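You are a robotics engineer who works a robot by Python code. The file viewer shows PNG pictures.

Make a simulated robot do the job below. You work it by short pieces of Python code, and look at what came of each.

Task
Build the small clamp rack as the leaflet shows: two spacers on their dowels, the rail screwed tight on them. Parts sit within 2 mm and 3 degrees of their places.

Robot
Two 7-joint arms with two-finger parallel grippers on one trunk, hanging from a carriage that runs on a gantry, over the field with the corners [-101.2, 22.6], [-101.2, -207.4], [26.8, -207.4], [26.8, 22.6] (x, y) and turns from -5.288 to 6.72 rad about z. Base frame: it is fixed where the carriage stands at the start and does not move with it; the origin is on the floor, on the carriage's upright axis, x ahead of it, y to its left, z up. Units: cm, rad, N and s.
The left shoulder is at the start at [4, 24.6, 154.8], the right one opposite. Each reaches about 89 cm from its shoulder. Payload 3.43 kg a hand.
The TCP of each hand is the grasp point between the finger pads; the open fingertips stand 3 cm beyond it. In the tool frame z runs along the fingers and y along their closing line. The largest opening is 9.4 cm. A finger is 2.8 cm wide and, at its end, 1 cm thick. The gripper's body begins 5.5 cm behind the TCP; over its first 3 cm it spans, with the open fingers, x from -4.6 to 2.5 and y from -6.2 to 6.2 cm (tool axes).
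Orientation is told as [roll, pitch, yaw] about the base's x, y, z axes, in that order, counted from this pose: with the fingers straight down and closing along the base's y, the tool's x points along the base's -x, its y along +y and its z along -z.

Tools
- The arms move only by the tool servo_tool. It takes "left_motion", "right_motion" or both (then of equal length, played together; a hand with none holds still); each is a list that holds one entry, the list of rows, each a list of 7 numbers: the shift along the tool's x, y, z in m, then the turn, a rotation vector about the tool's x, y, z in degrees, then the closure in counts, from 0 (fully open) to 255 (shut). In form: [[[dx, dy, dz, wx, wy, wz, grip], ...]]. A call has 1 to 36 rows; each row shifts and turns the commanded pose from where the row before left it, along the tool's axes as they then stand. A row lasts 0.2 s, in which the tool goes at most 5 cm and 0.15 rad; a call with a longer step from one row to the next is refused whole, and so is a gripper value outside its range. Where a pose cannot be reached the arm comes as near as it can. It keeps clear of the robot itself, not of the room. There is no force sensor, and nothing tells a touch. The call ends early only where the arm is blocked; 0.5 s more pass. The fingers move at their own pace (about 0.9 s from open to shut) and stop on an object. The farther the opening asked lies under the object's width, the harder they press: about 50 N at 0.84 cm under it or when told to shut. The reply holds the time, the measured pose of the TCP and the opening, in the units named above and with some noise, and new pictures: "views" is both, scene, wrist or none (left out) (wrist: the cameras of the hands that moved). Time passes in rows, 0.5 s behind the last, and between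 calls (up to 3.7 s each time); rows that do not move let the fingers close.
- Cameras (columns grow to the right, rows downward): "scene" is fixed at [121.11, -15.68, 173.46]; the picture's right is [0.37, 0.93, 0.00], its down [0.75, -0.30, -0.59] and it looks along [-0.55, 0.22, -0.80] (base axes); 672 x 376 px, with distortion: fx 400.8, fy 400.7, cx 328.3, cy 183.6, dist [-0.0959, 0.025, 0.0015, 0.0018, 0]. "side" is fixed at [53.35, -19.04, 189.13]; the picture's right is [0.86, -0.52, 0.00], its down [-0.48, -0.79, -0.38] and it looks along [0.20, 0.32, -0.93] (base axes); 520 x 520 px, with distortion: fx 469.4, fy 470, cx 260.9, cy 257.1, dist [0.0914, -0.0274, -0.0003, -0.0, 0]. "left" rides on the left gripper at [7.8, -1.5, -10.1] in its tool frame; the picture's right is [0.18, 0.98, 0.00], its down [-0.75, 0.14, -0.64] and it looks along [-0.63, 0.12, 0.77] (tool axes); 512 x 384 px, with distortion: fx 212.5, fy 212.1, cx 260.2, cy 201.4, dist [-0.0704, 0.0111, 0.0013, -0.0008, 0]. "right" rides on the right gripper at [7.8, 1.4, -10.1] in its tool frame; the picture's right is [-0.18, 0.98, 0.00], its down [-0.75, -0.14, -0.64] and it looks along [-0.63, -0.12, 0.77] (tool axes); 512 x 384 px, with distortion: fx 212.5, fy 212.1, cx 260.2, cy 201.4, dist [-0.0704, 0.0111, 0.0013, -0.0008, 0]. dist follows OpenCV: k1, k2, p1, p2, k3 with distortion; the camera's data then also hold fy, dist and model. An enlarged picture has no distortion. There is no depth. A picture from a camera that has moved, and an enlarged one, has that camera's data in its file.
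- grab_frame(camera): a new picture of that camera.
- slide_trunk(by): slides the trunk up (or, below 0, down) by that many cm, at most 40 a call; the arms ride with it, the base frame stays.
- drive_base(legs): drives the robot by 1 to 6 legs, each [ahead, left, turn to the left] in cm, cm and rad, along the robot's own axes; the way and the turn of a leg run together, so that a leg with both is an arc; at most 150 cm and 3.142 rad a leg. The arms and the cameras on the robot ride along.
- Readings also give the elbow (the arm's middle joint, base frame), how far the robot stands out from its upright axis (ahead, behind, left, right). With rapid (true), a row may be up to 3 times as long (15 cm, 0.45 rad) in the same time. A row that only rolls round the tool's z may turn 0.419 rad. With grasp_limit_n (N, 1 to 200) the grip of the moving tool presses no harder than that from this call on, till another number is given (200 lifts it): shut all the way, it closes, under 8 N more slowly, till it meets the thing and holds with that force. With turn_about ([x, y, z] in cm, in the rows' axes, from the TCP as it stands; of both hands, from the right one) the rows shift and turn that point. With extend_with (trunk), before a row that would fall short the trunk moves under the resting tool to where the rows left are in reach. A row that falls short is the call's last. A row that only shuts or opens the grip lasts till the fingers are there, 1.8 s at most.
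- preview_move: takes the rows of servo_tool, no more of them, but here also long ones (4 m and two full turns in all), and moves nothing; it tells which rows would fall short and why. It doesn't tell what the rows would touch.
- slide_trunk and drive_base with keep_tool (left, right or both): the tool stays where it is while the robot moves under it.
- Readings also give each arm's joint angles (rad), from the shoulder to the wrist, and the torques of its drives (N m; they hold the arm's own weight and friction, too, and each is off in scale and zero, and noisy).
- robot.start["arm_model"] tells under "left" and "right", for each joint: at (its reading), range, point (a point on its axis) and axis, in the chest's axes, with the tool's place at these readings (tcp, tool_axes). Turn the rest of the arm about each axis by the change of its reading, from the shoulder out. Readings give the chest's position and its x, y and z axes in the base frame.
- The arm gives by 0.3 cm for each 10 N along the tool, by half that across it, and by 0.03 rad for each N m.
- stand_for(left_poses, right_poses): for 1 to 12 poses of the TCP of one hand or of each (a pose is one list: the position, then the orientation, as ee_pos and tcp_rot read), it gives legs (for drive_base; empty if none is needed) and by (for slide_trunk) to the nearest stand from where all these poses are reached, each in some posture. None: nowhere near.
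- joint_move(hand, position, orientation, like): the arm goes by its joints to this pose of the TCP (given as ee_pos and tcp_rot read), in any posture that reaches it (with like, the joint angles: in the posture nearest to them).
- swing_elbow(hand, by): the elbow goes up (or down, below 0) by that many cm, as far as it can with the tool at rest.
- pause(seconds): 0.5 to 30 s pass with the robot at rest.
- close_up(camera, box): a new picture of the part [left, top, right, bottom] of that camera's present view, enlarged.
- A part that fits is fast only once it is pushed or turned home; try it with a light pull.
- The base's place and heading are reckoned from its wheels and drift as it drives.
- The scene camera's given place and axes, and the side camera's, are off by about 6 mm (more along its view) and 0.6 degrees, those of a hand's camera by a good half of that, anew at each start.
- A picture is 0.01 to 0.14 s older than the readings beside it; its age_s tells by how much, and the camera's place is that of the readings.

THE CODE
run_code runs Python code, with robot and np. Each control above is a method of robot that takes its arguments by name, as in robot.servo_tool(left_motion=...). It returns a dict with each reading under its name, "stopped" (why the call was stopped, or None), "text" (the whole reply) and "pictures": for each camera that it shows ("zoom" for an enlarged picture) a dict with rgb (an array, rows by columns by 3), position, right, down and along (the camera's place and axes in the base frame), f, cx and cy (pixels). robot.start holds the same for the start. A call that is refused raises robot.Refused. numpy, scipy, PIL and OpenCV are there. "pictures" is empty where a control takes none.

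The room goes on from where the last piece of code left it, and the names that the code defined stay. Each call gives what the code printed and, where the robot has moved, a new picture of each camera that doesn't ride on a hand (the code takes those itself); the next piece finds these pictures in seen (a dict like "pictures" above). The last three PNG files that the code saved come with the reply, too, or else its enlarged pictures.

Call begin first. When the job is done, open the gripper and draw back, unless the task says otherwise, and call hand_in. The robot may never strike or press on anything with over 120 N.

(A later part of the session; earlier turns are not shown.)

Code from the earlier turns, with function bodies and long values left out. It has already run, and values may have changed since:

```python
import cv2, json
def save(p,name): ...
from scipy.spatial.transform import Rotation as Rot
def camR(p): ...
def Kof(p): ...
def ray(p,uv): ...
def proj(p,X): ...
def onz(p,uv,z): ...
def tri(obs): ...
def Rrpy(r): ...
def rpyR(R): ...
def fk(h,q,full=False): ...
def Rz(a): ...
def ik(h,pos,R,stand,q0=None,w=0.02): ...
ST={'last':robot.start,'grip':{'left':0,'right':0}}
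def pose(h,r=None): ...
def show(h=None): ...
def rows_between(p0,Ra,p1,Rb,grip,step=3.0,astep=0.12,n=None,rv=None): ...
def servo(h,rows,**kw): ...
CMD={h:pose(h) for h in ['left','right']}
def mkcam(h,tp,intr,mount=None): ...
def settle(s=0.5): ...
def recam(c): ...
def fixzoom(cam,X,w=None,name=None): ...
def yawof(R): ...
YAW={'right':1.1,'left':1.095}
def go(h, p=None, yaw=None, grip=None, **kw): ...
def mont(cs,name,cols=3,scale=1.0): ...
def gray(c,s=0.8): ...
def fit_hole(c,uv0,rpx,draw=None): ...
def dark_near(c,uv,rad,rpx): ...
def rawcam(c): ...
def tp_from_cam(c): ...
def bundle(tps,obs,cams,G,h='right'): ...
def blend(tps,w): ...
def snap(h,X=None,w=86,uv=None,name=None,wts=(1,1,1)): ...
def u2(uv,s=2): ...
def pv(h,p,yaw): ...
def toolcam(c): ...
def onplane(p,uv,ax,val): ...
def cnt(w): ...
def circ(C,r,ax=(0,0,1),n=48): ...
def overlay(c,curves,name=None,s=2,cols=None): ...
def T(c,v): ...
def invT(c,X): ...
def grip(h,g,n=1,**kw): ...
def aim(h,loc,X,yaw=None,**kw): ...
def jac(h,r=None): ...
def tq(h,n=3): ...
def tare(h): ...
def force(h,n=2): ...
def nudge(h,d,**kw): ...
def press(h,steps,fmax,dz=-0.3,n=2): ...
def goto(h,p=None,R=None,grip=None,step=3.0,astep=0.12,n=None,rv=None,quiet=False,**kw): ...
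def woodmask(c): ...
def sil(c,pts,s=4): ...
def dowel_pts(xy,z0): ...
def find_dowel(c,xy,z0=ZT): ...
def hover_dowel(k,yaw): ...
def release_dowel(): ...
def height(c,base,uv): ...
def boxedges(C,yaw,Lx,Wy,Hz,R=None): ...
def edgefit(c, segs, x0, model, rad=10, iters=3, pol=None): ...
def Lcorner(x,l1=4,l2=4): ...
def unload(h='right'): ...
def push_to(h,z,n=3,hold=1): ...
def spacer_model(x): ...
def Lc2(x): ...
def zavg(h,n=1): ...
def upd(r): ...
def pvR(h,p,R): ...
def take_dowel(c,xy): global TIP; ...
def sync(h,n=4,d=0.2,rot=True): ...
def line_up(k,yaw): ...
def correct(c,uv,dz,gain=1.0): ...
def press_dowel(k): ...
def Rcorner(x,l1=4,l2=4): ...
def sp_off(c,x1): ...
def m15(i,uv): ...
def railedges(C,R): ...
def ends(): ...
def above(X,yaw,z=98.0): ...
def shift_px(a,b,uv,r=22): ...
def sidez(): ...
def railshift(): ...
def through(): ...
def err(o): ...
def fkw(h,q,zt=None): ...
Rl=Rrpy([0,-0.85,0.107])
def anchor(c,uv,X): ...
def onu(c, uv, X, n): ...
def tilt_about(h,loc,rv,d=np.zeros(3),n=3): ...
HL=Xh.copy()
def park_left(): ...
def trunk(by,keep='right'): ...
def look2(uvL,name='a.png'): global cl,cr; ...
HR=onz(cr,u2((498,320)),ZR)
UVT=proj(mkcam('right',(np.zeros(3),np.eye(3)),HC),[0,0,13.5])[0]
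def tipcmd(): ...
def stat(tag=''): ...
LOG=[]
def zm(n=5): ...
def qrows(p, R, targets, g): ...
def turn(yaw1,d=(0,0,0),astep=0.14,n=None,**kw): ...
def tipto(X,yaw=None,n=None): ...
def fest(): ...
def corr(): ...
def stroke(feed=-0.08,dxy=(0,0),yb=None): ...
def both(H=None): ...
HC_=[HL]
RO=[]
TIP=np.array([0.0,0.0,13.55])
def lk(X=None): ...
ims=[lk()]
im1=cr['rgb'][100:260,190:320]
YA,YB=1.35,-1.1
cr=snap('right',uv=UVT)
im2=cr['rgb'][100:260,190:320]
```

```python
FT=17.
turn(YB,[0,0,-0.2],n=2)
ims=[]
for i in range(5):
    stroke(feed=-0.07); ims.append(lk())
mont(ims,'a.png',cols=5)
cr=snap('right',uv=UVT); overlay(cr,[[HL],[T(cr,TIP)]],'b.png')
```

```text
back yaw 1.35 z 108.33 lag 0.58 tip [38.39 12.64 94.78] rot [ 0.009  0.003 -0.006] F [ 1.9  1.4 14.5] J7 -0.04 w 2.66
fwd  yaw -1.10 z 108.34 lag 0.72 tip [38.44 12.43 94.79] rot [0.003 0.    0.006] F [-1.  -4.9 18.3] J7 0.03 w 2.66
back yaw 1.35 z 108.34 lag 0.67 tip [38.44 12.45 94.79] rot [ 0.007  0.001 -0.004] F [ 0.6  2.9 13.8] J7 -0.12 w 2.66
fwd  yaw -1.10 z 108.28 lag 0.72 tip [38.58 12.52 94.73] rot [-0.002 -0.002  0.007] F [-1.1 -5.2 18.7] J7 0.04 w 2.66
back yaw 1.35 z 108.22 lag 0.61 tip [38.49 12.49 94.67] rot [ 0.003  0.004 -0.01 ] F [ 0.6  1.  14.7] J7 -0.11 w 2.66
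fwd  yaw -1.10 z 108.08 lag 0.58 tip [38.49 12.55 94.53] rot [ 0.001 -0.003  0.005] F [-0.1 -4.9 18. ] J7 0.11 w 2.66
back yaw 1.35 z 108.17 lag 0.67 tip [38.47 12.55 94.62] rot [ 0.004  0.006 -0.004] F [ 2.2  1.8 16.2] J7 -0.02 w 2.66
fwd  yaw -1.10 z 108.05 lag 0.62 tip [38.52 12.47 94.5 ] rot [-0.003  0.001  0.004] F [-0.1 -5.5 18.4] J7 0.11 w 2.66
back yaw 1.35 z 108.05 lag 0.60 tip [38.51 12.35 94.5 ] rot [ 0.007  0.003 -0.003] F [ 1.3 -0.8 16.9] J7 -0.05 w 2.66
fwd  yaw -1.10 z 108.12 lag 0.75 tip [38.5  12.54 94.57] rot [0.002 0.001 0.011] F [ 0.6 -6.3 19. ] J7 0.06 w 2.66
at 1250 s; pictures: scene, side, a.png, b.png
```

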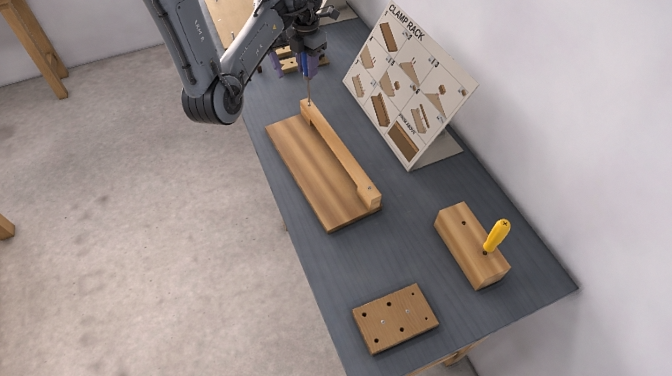

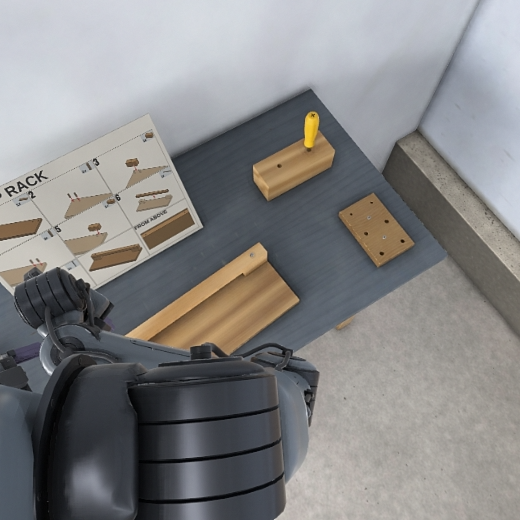

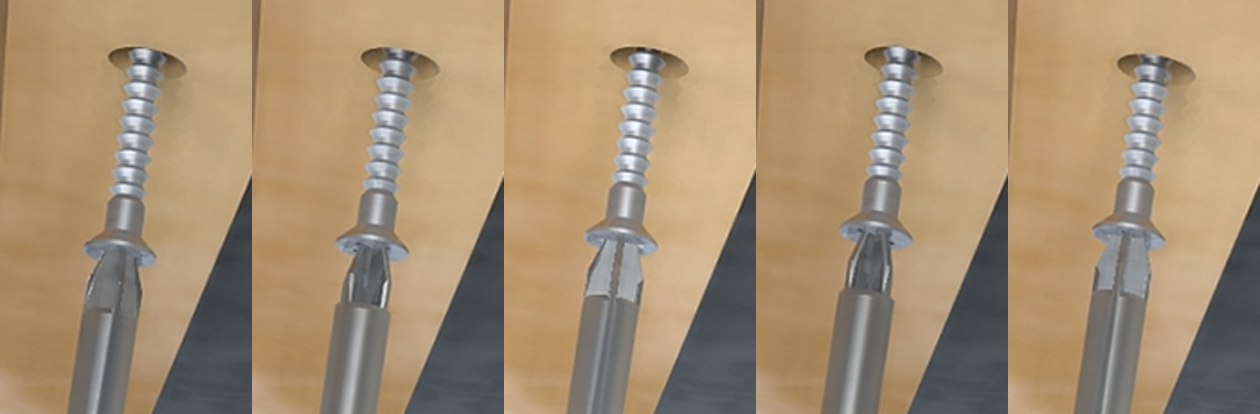

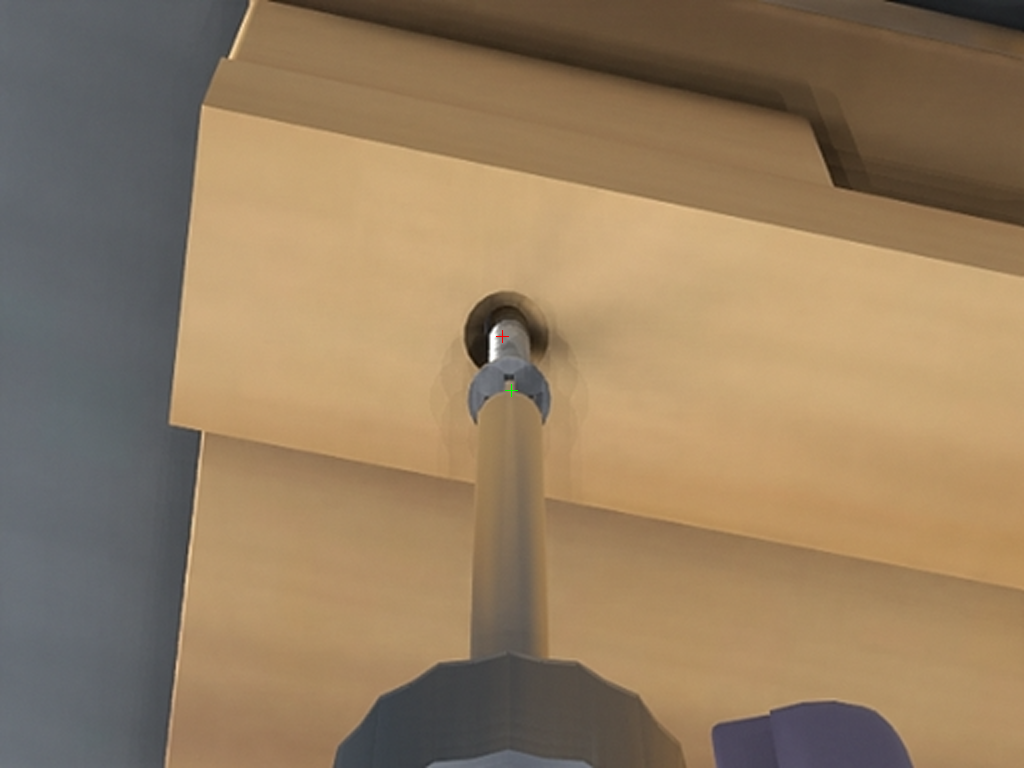

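```python
FT=22.
ims=[]
for i in range(12):
    stroke(feed=-0.065)
    if i%3==2: ims.append(lk())
mont(ims,'a.png',cols=5)
cr=snap('right',uv=UVT); overlay(cr,[[HL],[T(cr,TIP)]],'b.png')
```

```text
back yaw 1.35 z 108.12 lag 0.82 tip [38.45 12.58 94.57] rot [ 0.007  0.005 -0.002] F [ 0.8  0.9 17.4] J7 -0.1 w 2.66
fwd  yaw -1.10 z 107.96 lag 0.80 tip [38.53 12.5  94.41] rot [ 0.001 -0.     0.007] F [-0.3 -4.  20.4] J7 0.1 w 2.66
back yaw 1.35 z 107.95 lag 0.83 tip [38.49 12.6  94.4 ] rot [ 0.006  0.003 -0.002] F [ 2.2  2.5 19.3] J7 0.01 w 2.66
fwd  yaw -1.10 z 108.02 lag 1.01 tip [38.65 12.51 94.47] rot [ 0.004 -0.004  0.002] F [-1.4 -4.2 22.6] J7 0.11 w 2.66
back yaw 1.35 z 108.02 lag 0.95 tip [38.55 12.55 94.47] rot [ 0.005  0.002 -0.003] F [ 3.3  0.3 20.4] J7 0.03 w 2.66
fwd  yaw -1.10 z 107.92 lag 0.91 tip [38.6  12.47 94.37] rot [ 0.002 -0.006  0.005] F [-1.4 -3.8 19.5] J7 0.14 w 2.66
back yaw 1.35 z 107.91 lag 0.92 tip [38.49 12.47 94.36] rot [-0.     0.003 -0.002] F [ 1.  -0.6 22.1] J7 -0.04 w 2.66
fwd  yaw -1.10 z 107.87 lag 0.92 tip [38.39 12.49 94.32] rot [0.001 0.005 0.001] F [ 0.1 -3.7 22.1] J7 0.22 w 2.66
back yaw 1.35 z 107.87 lag 0.89 tip [38.41 12.5  94.32] rot [ 0.001  0.001 -0.004] F [ 0.8  2.3 19.3] J7 -0.1 w 2.66
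fwd  yaw -1.10 z 107.68 lag 0.79 tip [38.65 12.43 94.13] rot [ 0.003 -0.002  0.001] F [-1.4 -7.8 20.2] J7 0.19 w 2.66
back yaw 1.35 z 107.67 lag 0.82 tip [38.58 12.44 94.12] rot [ 0.     0.005 -0.01 ] F [ 2.9  0.6 19.7] J7 0.01 w 2.66
fwd  yaw -1.10 z 107.65 lag 0.91 tip [38.56 12.42 94.1 ] rot [ 0.    -0.003  0.007] F [ 0.2 -6.9 23.4] J7 0.17 w 2.66
back yaw 1.35 z 107.65 lag 0.86 tip [38.49 12.46 94.1 ] rot [ 0.001  0.005 -0.003] F [ 2.6  0.4 22.3] J7 0.03 w 2.66
fwd  yaw -1.10 z 107.53 lag 0.79 tip [38.47 12.44 93.98] rot [-0.001  0.     0.001] F [-1.2 -6.2 23.8] J7 0.16 w 2.66
back yaw 1.35 z 107.53 lag 0.77 tip [38.43 12.49 93.98] rot [ 0.005  0.003 -0.006] F [ 1.8  2.5 18.5] J7 0.01 w 2.66
fwd  yaw -1.10 z 107.48 lag 0.86 tip [38.6  12.46 93.93] rot [ 0.002 -0.004  0.008] F [-1.3 -6.2 22.4] J7 0.23 w 2.66
back yaw 1.35 z 107.48 lag 0.85 tip [38.54 12.54 93.93] rot [ 0.004  0.002 -0.006] F [ 1.6  0.7 21.6] J7 -0.09 w 2.66
fwd  yaw -1.10 z 107.47 lag 0.91 tip [38.63 12.46 93.92] rot [ 0.    -0.005  0.003] F [-1.3 -5.4 23.4] J7 0.23 w 2.66
back yaw 1.35 z 107.57 lag 0.96 tip [38.54 12.45 94.02] rot [ 0.006  0.004 -0.004] F [ 1.5 -0.1 22.4] J7 -0.05 w 2.66
fwd  yaw -1.10 z 107.31 lag 0.72 tip [38.52 12.49 93.76] rot [ 0.004 -0.002  0.01 ] F [-0.9 -5.2 20.6] J7 0.23 w 2.66
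back yaw 1.35 z 107.31 lag 0.77 tip [38.49 12.55 93.76] rot [ 0.006  0.004 -0.005] F [ 1.8 -0.4 18.6] J7 -0.14 w 2.66
fwd  yaw -1.10 z 107.30 lag 0.90 tip [38.53 12.44 93.75] rot [ 0.    -0.002  0.009] F [ 1.3 -7.3 24.6] J7 0.32 w 2.66
back yaw 1.35 z 107.30 lag 0.84 tip [38.46 12.48 93.75] rot [ 0.001  0.004 -0.005] F [ 3.   1.4 19.1] J7 -0.03 w 2.66
fwd  yaw -1.10 z 107.36 lag 1.01 tip [38.6  12.47 93.81] rot [ 0.    -0.002  0.011] F [ 0.5 -5.3 23.2] J7 0.3 w 2.66
at 1346 s; pictures: scene, side, a.png, b.png
```

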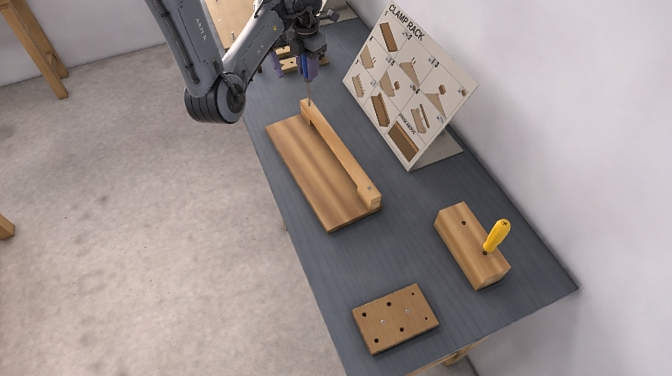

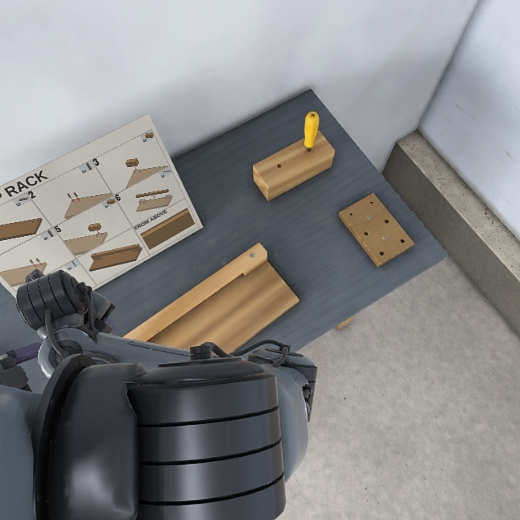

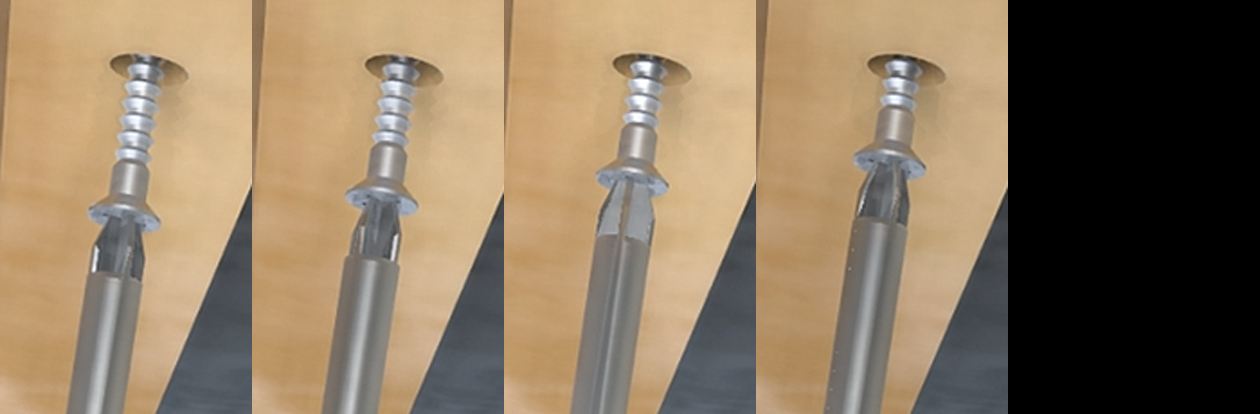

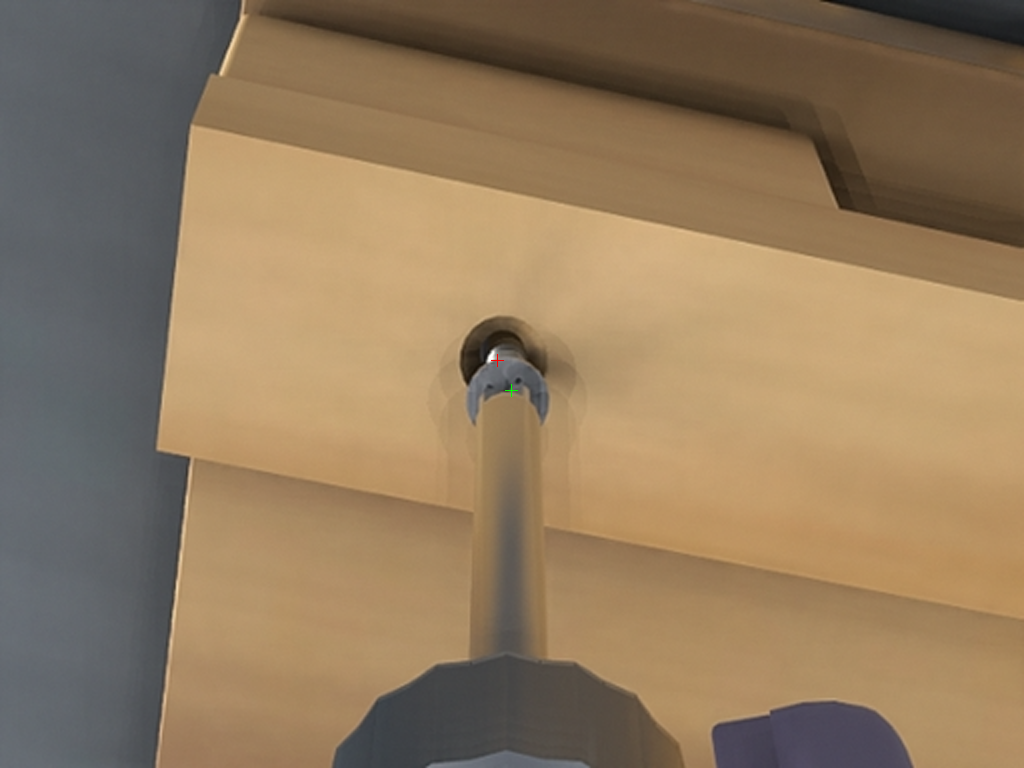

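```python
FT=28.
ims=[]
for i in range(12):
    stroke(feed=-0.068)
    if i%3==2: ims.append(lk())
    if LOG[-1][2]>0.7: print('torque up'); break
mont(ims,'a.png',cols=5)
cr=snap('right',uv=UVT); overlay(cr,[[HL],[T(cr,TIP)]],'b.png')
```

```text
back yaw 1.35 z 107.36 lag 1.11 tip [38.53 12.47 93.81] rot [ 0.003  0.005 -0.   ] F [-0.1 -1.1 24.3] J7 -0.12 w 2.66
fwd  yaw -1.10 z 107.22 lag 1.09 tip [38.61 12.46 93.67] rot [0.    0.001 0.011] F [-2.1 -5.1 27.8] J7 0.26 w 2.66
back yaw 1.35 z 107.22 lag 1.09 tip [38.53 12.44 93.67] rot [-0.001  0.005 -0.003] F [ 3.  -0.8 26.9] J7 -0.06 w 2.66
fwd  yaw -1.10 z 107.15 lag 1.10 tip [38.5  12.48 93.6 ] rot [-0.002  0.001  0.006] F [-1.4 -3.6 27.8] J7 0.26 w 2.66
back yaw 1.35 z 107.14 lag 1.08 tip [38.58 12.46 93.59] rot [ 0.004  0.001 -0.006] F [ 1.4 -0.6 26.6] J7 -0.04 w 2.66
fwd  yaw -1.10 z 107.02 lag 1.05 tip [38.51 12.56 93.47] rot [ 0.002 -0.001  0.013] F [ 0.1 -8.1 30.7] J7 0.09 w 2.66
back yaw 1.35 z 107.03 lag 1.02 tip [38.44 12.55 93.48] rot [-0.     0.004 -0.01 ] F [ 2.  -0.6 22.7] J7 -0.01 w 2.68
fwd  yaw -1.10 z 107.03 lag 1.19 tip [38.51 12.59 93.48] rot [-0.004  0.     0.01 ] F [ 1.5 -7.9 32.2] J7 0.24 w 2.68
back yaw 1.35 z 106.89 lag 0.95 tip [38.54 12.6  93.34] rot [ 0.003  0.    -0.005] F [ 1.9 -1.5 24.7] J7 -0.06 w 2.68
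fwd  yaw -1.10 z 107.02 lag 1.24 tip [38.66 12.47 93.47] rot [-0.    -0.004  0.01 ] F [-0.7 -7.2 31.5] J7 0.32 w 2.68
back yaw 1.35 z 107.01 lag 1.12 tip [38.58 12.51 93.46] rot [ 0.001  0.004 -0.005] F [ 0.2  0.5 24.1] J7 -0.11 w 2.68
fwd  yaw -1.10 z 106.80 lag 1.03 tip [38.66 12.45 93.25] rot [-0.001 -0.     0.014] F [-0.5 -6.9 29.2] J7 0.38 w 2.68
back yaw 1.35 z 106.80 lag 1.02 tip [38.56 12.53 93.25] rot [ 0.007  0.005 -0.004] F [ 1.3 -0.6 25.4] J7 -0.12 w 2.68
fwd  yaw -1.10 z 106.85 lag 1.20 tip [38.42 12.55 93.3 ] rot [ 0.003 -0.006  0.013] F [ 0.8 -7.4 32.7] J7 0.41 w 2.68
back yaw 1.35 z 106.85 lag 1.09 tip [38.32 12.55 93.3 ] rot [ 0.001  0.003 -0.008] F [ 1.8 -0.4 24.2] J7 -0.1 w 2.68
fwd  yaw -1.10 z 106.88 lag 1.25 tip [38.59 12.51 93.33] rot [-0.001  0.002  0.011] F [ 0.1 -7.1 28.2] J7 0.38 w 2.68
back yaw 1.35 z 106.70 lag 1.02 tip [38.36 12.37 93.15] rot [ 0.001  0.005 -0.007] F [ 1.8  1.3 23.7] J7 -0.05 w 2.68
fwd  yaw -1.10 z 106.72 lag 1.19 tip [38.61 12.55 93.17] rot [0.002 0.    0.012] F [-0.5 -6.9 28. ] J7 0.18 w 2.68
back yaw 1.35 z 106.72 lag 1.16 tip [38.55 12.56 93.17] rot [-0.001  0.002 -0.002] F [ 1.8  0.1 26.7] J7 -0.05 w 2.68
fwd  yaw -1.10 z 106.54 lag 1.05 tip [38.51 12.51 92.99] rot [0.    0.001 0.016] F [ 0.2 -8.6 30.1] J7 0.32 w 2.68
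back yaw 1.35 z 106.72 lag 1.20 tip [38.47 12.38 93.17] rot [ 0.002 -0.005 -0.005] F [ 0.6 -0.9 26.7] J7 -0.04 w 2.68
fwd  yaw -1.10 z 106.52 lag 1.05 tip [38.47 12.43 92.97] rot [0.004 0.002 0.015] F [-0.8 -4.9 26.3] J7 0.41 w 2.68
back yaw 1.35 z 106.53 lag 1.09 tip [38.41 12.45 92.98] rot [ 0.004  0.003 -0.003] F [ 0.9 -0.9 26.7] J7 -0.06 w 2.66
fwd  yaw -1.10 z 106.40 lag 1.04 tip [38.67 12.57 92.85] rot [0.003 0.001 0.017] F [ 0.8 -7.3 28.9] J7 0.53 w 2.64
at 1443 s; pictures: scene, side, a.png, b.png
```

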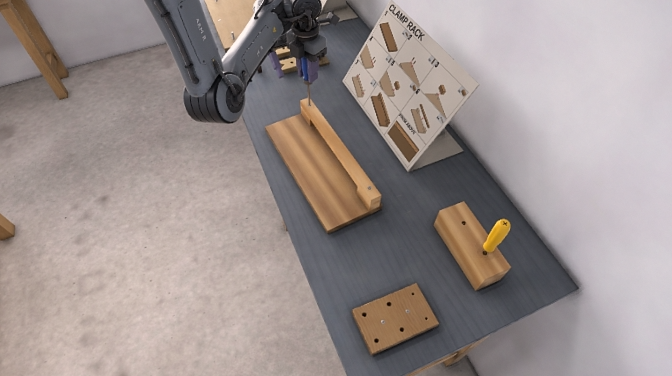

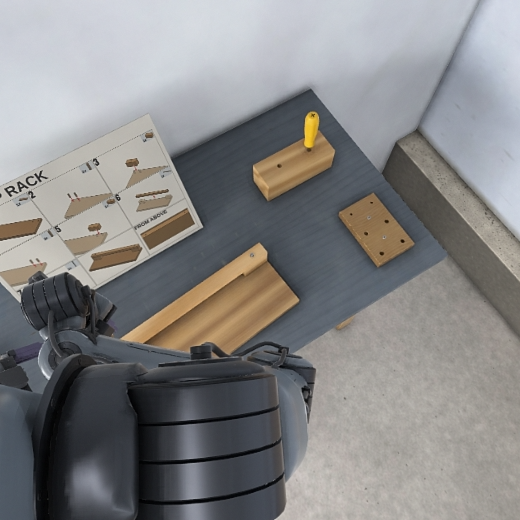

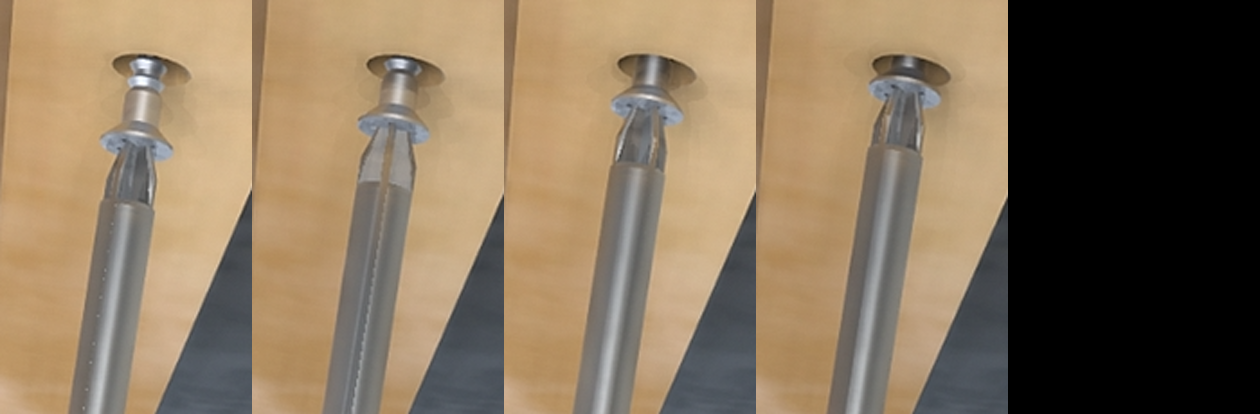

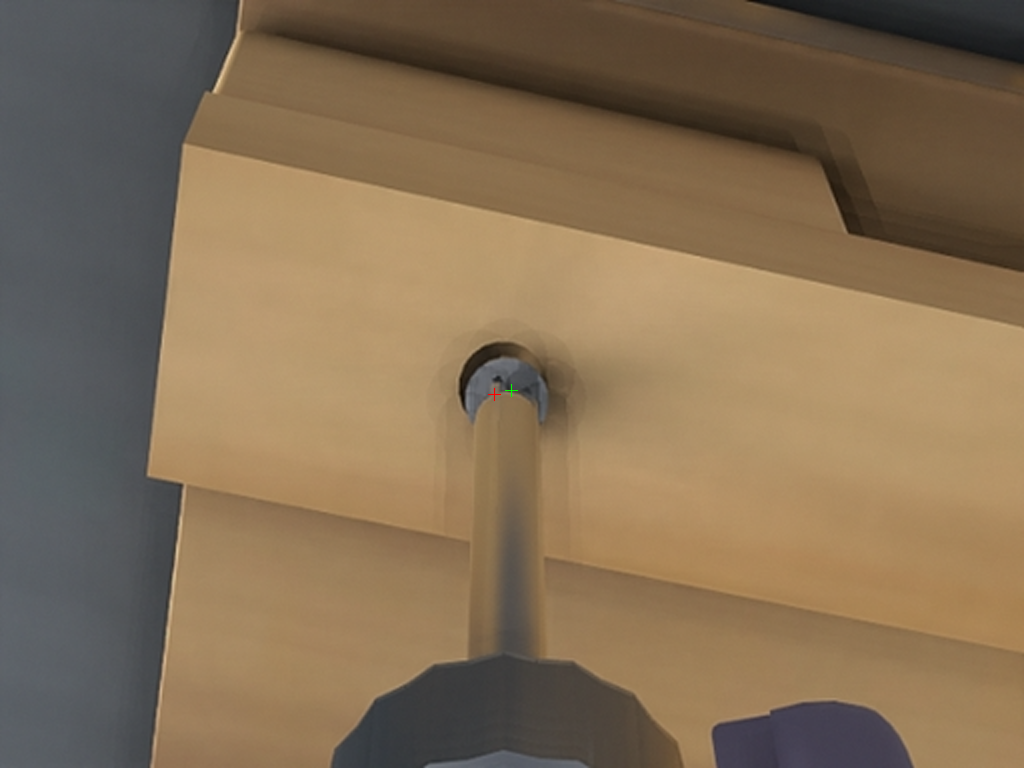

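```python
FT=35.
def lk2(w=50):
    c=snap('left',HC_[0]+[0,0,0.5],w=w); return c['rgb'][102:282,176:336]
def fine(stop=0.85,step=0.41,y0=None,y1=None,back=True):
    y0=YA if y0 is None else y0; y1=YB if y1 is None else y1
    if back: turn(y0,[0,0,corr()]); stat('back')
    ims=[]; y=YAW['right']; hit=False
    while y>y1+0.01:
        y=max(y1,y-step); turn(y,[0,0,-0.012+0.3*corr()]); stat('  f '); ims.append(lk2())
        er=Rot.from_matrix(pose('right')[1]@CMD['right'][1].T).as_rotvec()[2]
        if ST['last']['right_joint torques'][6]>stop or er>stop*0.03+0.005: hit=True; break
    return hit,ims
al=[]
for i in range(3):
    hit,ims=fine(); al+=ims
    if hit: print('torque up'); break
mont(al,'a.png',cols=6,scale=1.3)
```

```text
back yaw 1.35 z 106.40 lag 1.23 tip [38.56 12.55 92.85] rot [ 0.001  0.006 -0.008] F [ 2.2 -1.3 31.3] J7 -0.04 w 2.64
  f  yaw 0.94 z 106.39 lag 1.26 tip [38.59 12.62 92.84] rot [0.004 0.002 0.015] F [ 1.8  0.4 30.8] J7 0.49 w 2.64
  f  yaw 0.53 z 106.45 lag 1.36 tip [38.56 12.63 92.9 ] rot [ 0.002 -0.001  0.012] F [ 1.8 -2.5 31.7] J7 0.47 w 2.64
  f  yaw 0.12 z 106.44 lag 1.38 tip [38.59 12.62 92.89] rot [ 0.003 -0.003  0.016] F [ 0.4 -2.  33.8] J7 0.48 w 2.64
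  f  yaw -0.29 z 106.43 lag 1.39 tip [38.6  12.56 92.88] rot [-0.001 -0.006  0.013] F [ 0.8 -6.4 37.1] J7 0.21 w 2.64
  f  yaw -0.70 z 106.42 lag 1.38 tip [38.49 12.56 92.87] rot [ 0.003 -0.005  0.015] F [ 1.2 -7.4 37. ] J7 0.44 w 2.69
  f  yaw -1.10 z 106.44 lag 1.40 tip [38.49 12.57 92.89] rot [-0.002 -0.002  0.015] F [ 0.2 -6.5 34.7] J7 0.39 w 2.69
back yaw 1.35 z 106.44 lag 1.39 tip [38.41 12.59 92.89] rot [-0.001  0.001 -0.003] F [ 2.2 -1.7 33.6] J7 -0.07 w 2.65
  f  yaw 0.94 z 106.43 lag 1.40 tip [38.46 12.61 92.88] rot [ 0.001 -0.003  0.017] F [ 1.7 -1.  30.5] J7 0.41 w 2.65
  f  yaw 0.53 z 106.43 lag 1.43 tip [38.48 12.59 92.88] rot [-0.003 -0.001  0.02 ] F [ 0.2 -0.4 33.6] J7 0.43 w 2.65
  f  yaw 0.12 z 106.42 lag 1.43 tip [38.54 12.57 92.87] rot [ 0.    -0.001  0.012] F [ 1.2 -3.1 35.5] J7 0.47 w 2.65
  f  yaw -0.29 z 106.41 lag 1.42 tip [38.54 12.53 92.86] rot [-0.    -0.004  0.015] F [ 0.9 -3.  34.6] J7 0.42 w 2.65
  f  yaw -0.70 z 106.34 lag 1.36 tip [38.58 12.55 92.79] rot [-0.006 -0.003  0.012] F [ 1.3 -7.7 36.3] J7 0.46 w 2.65
  f  yaw -1.10 z 106.32 lag 1.34 tip [38.57 12.6  92.77] rot [ 0.    -0.001  0.013] F [ 1.1 -6.6 37.1] J7 0.48 w 2.65
back yaw 1.35 z 106.32 lag 1.31 tip [38.49 12.56 92.77] rot [-0.002  0.    -0.006] F [ 2.1 -0.6 30.8] J7 -0.03 w 2.65
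  f  yaw 0.94 z 106.31 lag 1.34 tip [38.52 12.65 92.76] rot [ 0.002 -0.001  0.015] F [ 1.4 -0.3 33.1] J7 0.48 w 2.65
  f  yaw 0.53 z 106.30 lag 1.35 tip [38.56 12.69 92.75] rot [ 0.006 -0.     0.014] F [ 2.4 -1.3 33.9] J7 0.34 w 2.65
  f  yaw 0.12 z 106.29 lag 1.36 tip [38.57 12.61 92.74] rot [ 0.002 -0.002  0.012] F [ 1.  -4.3 35. ] J7 0.47 w 2.65
  f  yaw -0.29 z 106.26 lag 1.34 tip [38.58 12.48 92.71] rot [ 0.001 -0.005  0.014] F [-0.5 -2.4 34.6] J7 0.44 w 2.67
  f  yaw -0.70 z 106.25 lag 1.35 tip [38.59 12.43 92.7 ] rot [-0.005 -0.003  0.016] F [ 0.9 -7.8 37.9] J7 0.39 w 2.67
  f  yaw -1.10 z 106.35 lag 1.45 tip [38.59 12.6  92.8 ] rot [-0.008 -0.001  0.014] F [ 0.4 -7.  37.1] J7 0.41 w 2.67
at 1473 s; pictures: scene, side, a.png
```

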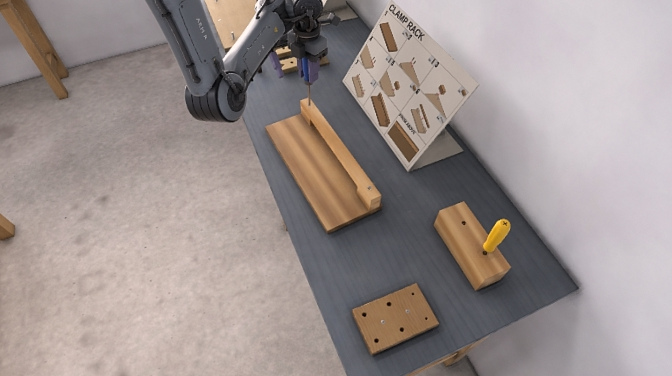

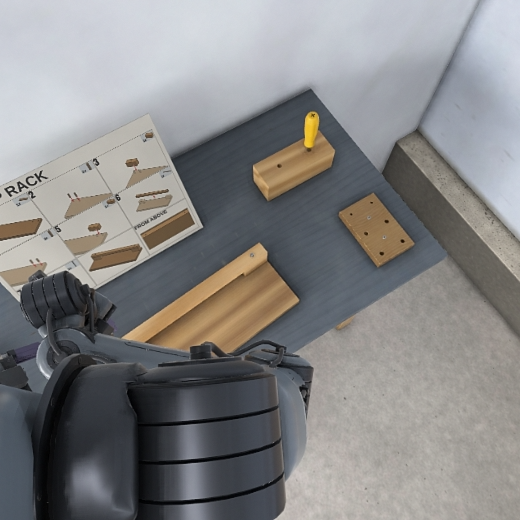

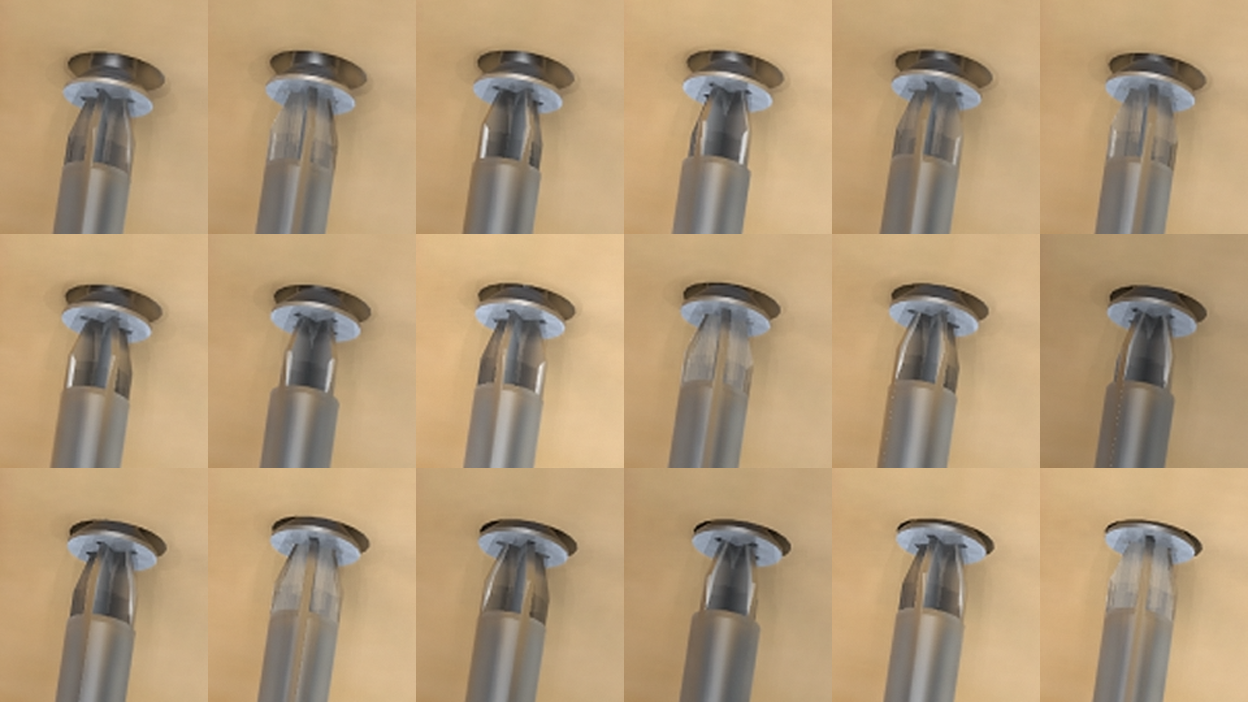

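```python
al=[]
for i in range(2):
    hit,ims=fine(stop=0.75,step=0.275); al+=ims
    if hit: print('torque up'); break
mont(al,'a.png',cols=6,scale=1.3)
```

```text
back yaw 1.35 z 106.32 lag 1.36 tip [38.46 12.66 92.77] rot [-0.002  0.004 -0.004] F [ 1.3 -1.5 32.4] J7 -0.1 w 2.68
  f  yaw 1.08 z 106.31 lag 1.37 tip [38.51 12.71 92.76] rot [-0.    -0.002  0.017] F [ 0.   0.7 31.7] J7 0.44 w 2.68
  f  yaw 0.80 z 106.30 lag 1.39 tip [38.55 12.73 92.75] rot [ 0.003 -0.003  0.014] F [ 1.8 -1.  33.6] J7 0.39 w 2.68
  f  yaw 0.53 z 106.32 lag 1.43 tip [38.54 12.6  92.77] rot [-0.002 -0.001  0.017] F [ 1.6 -1.5 34.6] J7 0.57 w 2.68
  f  yaw 0.25 z 106.31 lag 1.43 tip [38.56 12.56 92.76] rot [-0.002  0.001  0.015] F [ 2.1 -2.4 34.6] J7 0.57 w 2.68
  f  yaw -0.02 z 106.27 lag 1.40 tip [38.44 12.6  92.72] rot [-0.    -0.002  0.015] F [ 1.  -4.8 35.5] J7 0.39 w 2.68
  f  yaw -0.30 z 106.26 lag 1.40 tip [38.45 12.58 92.71] rot [0.002 0.    0.014] F [ 2.2 -6.1 35.9] J7 0.46 w 2.68
  f  yaw -0.57 z 106.25 lag 1.39 tip [38.46 12.57 92.7 ] rot [-0.002 -0.006  0.018] F [ 0.8 -6.5 36.8] J7 0.5 w 2.68
  f  yaw -0.85 z 106.25 lag 1.39 tip [38.43 12.57 92.7 ] rot [-0.004 -0.005  0.027] F [ 0.  -3.6 35.9] J7 0.78 w 2.68
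torque up
at 1484 s; pictures: scene, side, a.png
```

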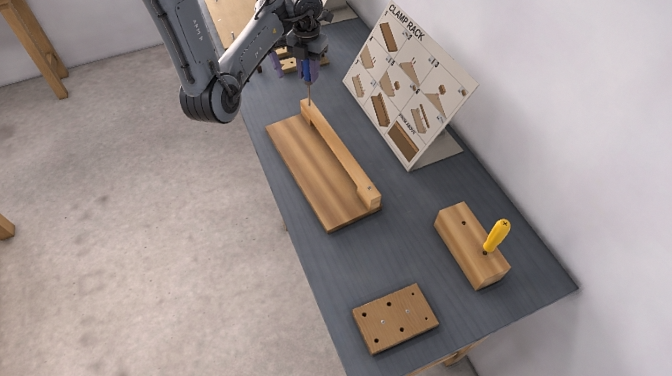

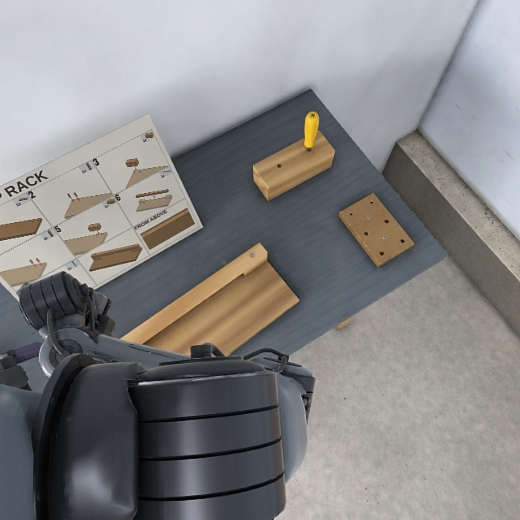

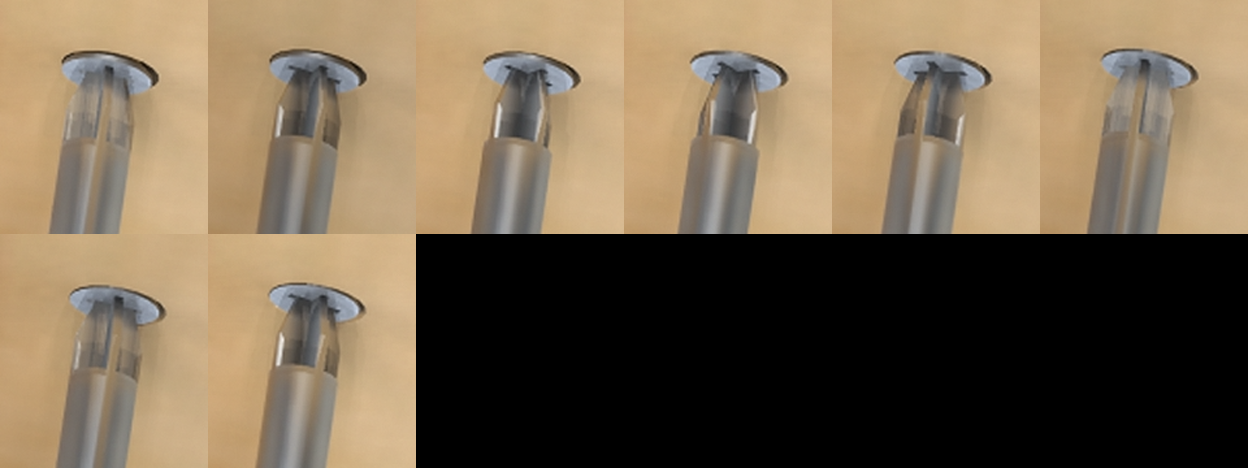

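```python
FT=40.
turn(0.9,[0,0,corr()]); stat('back')
al=[lk2()]
y=0.9
for i in range(8):
    y-=0.1; turn(y,[0,0,0.3*corr()]); stat('  f '); al.append(lk2())
    er=Rot.from_matrix(pose('right')[1]@CMD['right'][1].T).as_rotvec()[2]
    if ST['last']['right_joint torques'][6]>1.15 or er>0.042: break
mont(al,'a.png',cols=6,scale=1.3)
```

```text
back yaw 0.90 z 106.24 lag 1.49 tip [38.33 12.58 92.69] rot [-0.003  0.003 -0.003] F [ 2.  -2.5 36.4] J7 -0.02 w 2.68
  f  yaw 0.80 z 106.24 lag 1.51 tip [38.45 12.64 92.69] rot [ 0.    -0.001  0.001] F [ 0.6 -3.5 37.2] J7 -0.1 w 2.68
  f  yaw 0.70 z 106.24 lag 1.53 tip [38.44 12.62 92.69] rot [-0.002  0.002  0.022] F [ 3.  -1.2 36.1] J7 0.82 w 2.68
  f  yaw 0.60 z 106.14 lag 1.45 tip [38.41 12.56 92.59] rot [0.001 0.004 0.024] F [ 3.8 -1.5 35.6] J7 0.96 w 2.68
  f  yaw 0.50 z 106.14 lag 1.48 tip [38.5  12.63 92.59] rot [-0.001 -0.     0.027] F [ 1.4 -2.3 38.6] J7 0.94 w 2.68
  f  yaw 0.40 z 106.14 lag 1.49 tip [38.57 12.67 92.59] rot [ 0.003 -0.006  0.032] F [ 0.2 -4.1 39.5] J7 0.92 w 2.68
  f  yaw 0.30 z 106.13 lag 1.49 tip [38.52 12.62 92.58] rot [-0.004 -0.     0.034] F [ 1.8 -4.  39.4] J7 0.96 w 2.68
  f  yaw 0.20 z 106.13 lag 1.50 tip [38.56 12.66 92.58] rot [-0.002 -0.003  0.034] F [ 1.8 -3.9 40.1] J7 0.87 w 2.69
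  f  yaw 0.10 z 106.25 lag 1.62 tip [38.44 12.53 92.7 ] rot [-0.003 -0.001  0.039] F [ 2.3 -4.4 39.7] J7 0.98 w 2.69
at 1492 s; pictures: scene, side, a.png
```

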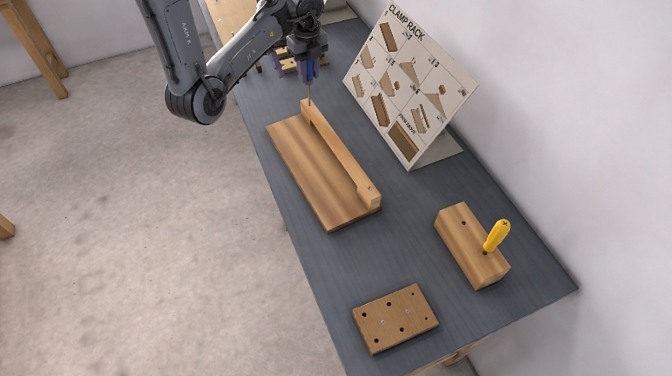

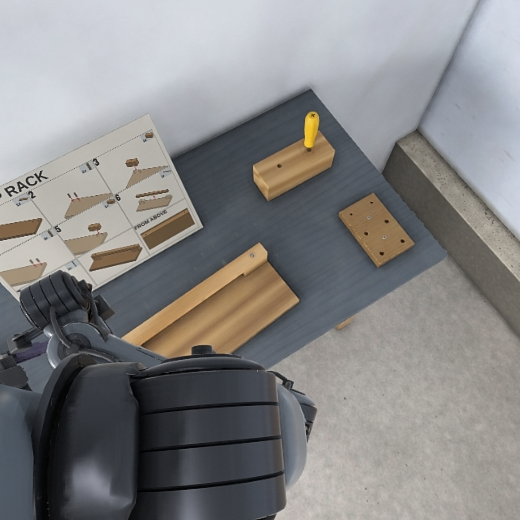

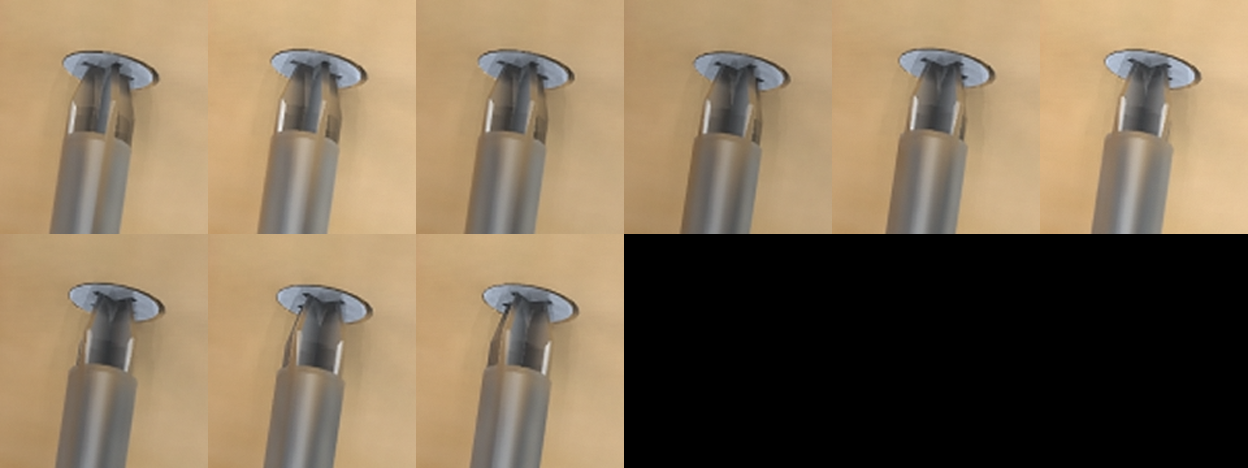

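```python
def tqm(n=4):
    a=[]
    for i in range(n):
        settle(0.5); p,R=pose('right')
        a.append([ST['last']['right_joint torques'][6],Rot.from_matrix(R@CMD['right'][1].T).as_rotvec()[2],p[2],ST['last']['right_grip_width']])
    a=np.array(a); print('J7',a[:,0],'yawerr',a[:,1],'z',a[:,2].mean().round(2),'w',a[:,3].mean().round(2)); return a.mean(0)
tqm(3)
def lk3():
    c=snap('left',HC_[0]+[0,0,0.5],w=50); return cv2.resize(c['rgb'][125:235,201:311],None,fx=2.7,fy=2.7,interpolation=cv2.INTER_CUBIC)
al=[lk3()]
for i in range(3):
    y-=0.1; turn(y,[0,0,0.0]); stat('  f '); j7=ST['last']['right_joint torques'][6]; al.append(lk3())
    er=Rot.from_matrix(pose('right')[1]@CMD['right'][1].T).as_rotvec()[2]
    if j7>1.25 or er>0.046: break
tqm(3)
mont(al,'a.png',cols=4)
```

```text
J7 [0.79 0.85 0.86] yawerr [0.035 0.031 0.03 ] z 106.25 w 2.69
  f  yaw 0.00 z 106.29 lag 1.66 tip [38.54 12.76 92.74] rot [ 0.002 -0.005  0.035] F [-0.6 -3.6 40. ] J7 1.06 w 2.69
  f  yaw -0.10 z 106.28 lag 1.65 tip [38.55 12.77 92.73] rot [ 0.002 -0.002  0.045] F [ 0.4 -4.5 38.9] J7 1.25 w 2.7
  f  yaw -0.20 z 106.28 lag 1.65 tip [38.53 12.64 92.73] rot [0.006 0.002 0.039] F [ 2.  -1.8 35.3] J7 1.17 w 2.7
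J7 [1.09 1.07 1.01] yawerr [0.037 0.037 0.037] z 106.27 w 2.7
at 1497 s; pictures: scene, side, a.png
```

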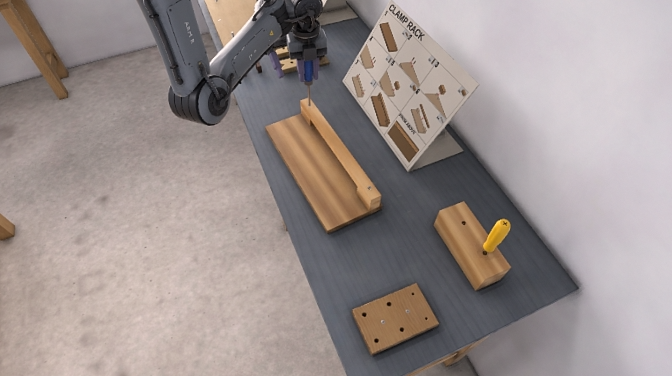

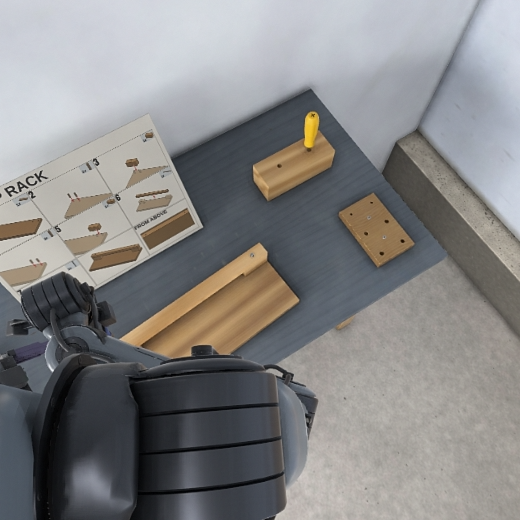

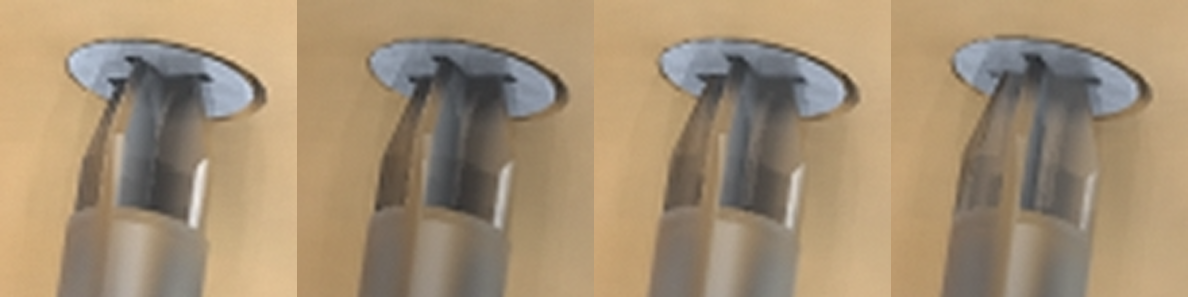

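```python
turn(0.1); stat()
turn(0.1,[0,0,1.7],n=5); stat()
turn(0.1,[0,0,3.5],n=4); stat()
cl=snap('left',HL+[0,0,0.5],w=86,name='a.png')
cr=snap('right',HL,w=86,name='b.png')
print(CMD['right'][0])
```

```text
yaw 0.10 z 106.27 lag 1.64 tip [38.49 12.68 92.72] rot [ 0.006  0.004 -0.005] F [-0.2 -1.6 39.4] J7 -0.08 w 2.7
 yaw 0.10 z 106.31 lag -0.02 tip [38.49 12.58 92.76] rot [ 0.013  0.003 -0.003] F [-0.6  1.9 -0.2] J7 -0.07 w 2.69
 yaw 0.10 z 109.92 lag 0.09 tip [38.51 12.47 96.37] rot [ 0.009 -0.    -0.001] F [-1.5 -0.5 -2. ] J7 0.01 w 2.69
[ 38.527  12.312 109.83 ]
at 1501 s; pictures: scene, side, a.png, b.png
```

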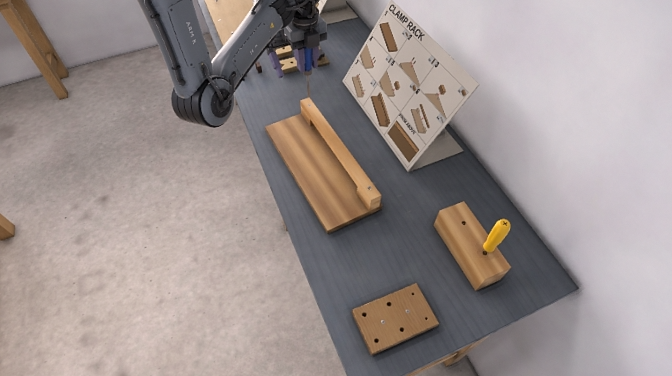

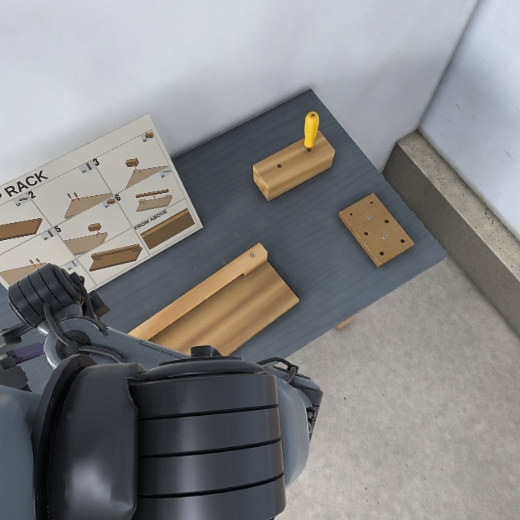

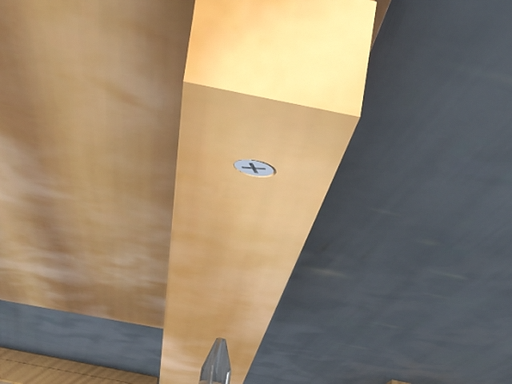

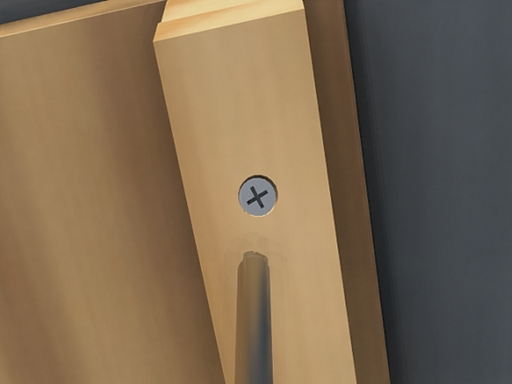

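```python
go('right',[HR[0],HR[1]-0.1,109.9],-1.07)
goto('left',[27.5,12.3,103.5],Rl,quiet=True)
goto('left',[45,14,103.5],Rl,quiet=True)
goto('left',[58,15.8,103.5],Rl,quiet=True)
goto('left',[60.9,16.1,101.4],Rl)
HC_[0]=HR
sync('right',4,rot=False)
tipto(HR+[0.0,-0.12,1.0],n=3); stat()
cl,cr=both(); print(ST['last']['right_joint angles'])
print(pv('right',CMD['right'][0]+[0,0,-3],0.6)); print(pv('right',CMD['right'][0]+[0,0,-3],-2.2))
```

```text
right at [ 71.96  15.66 110.09] err [ 0.058 -0.236  0.19 ] rot err [ 0.004  0.    -0.001] w 2.69
left at [ 60.87  16.13 101.54] err [-0.03  0.03  0.14] rot err [-0.005 -0.005  0.   ] w 9.38
sync [ 0.096 -0.131  0.037] [0.026 0.107 0.066] [ 0.003 -0.002 -0.001]
 yaw -1.07 z 107.53 lag -0.07 tip [71.85 16.06 93.98] rot [ 0.004  0.    -0.001] F [-11.2  -1.7  -7.5] J7 -0.05 w 2.67
[0.108, 0.271, -0.305, 1.723, 1.052, -1.906, 1.428]
every row is in reach
every row is in reach
at 1512 s; pictures: scene, side, a.png, b.png
```

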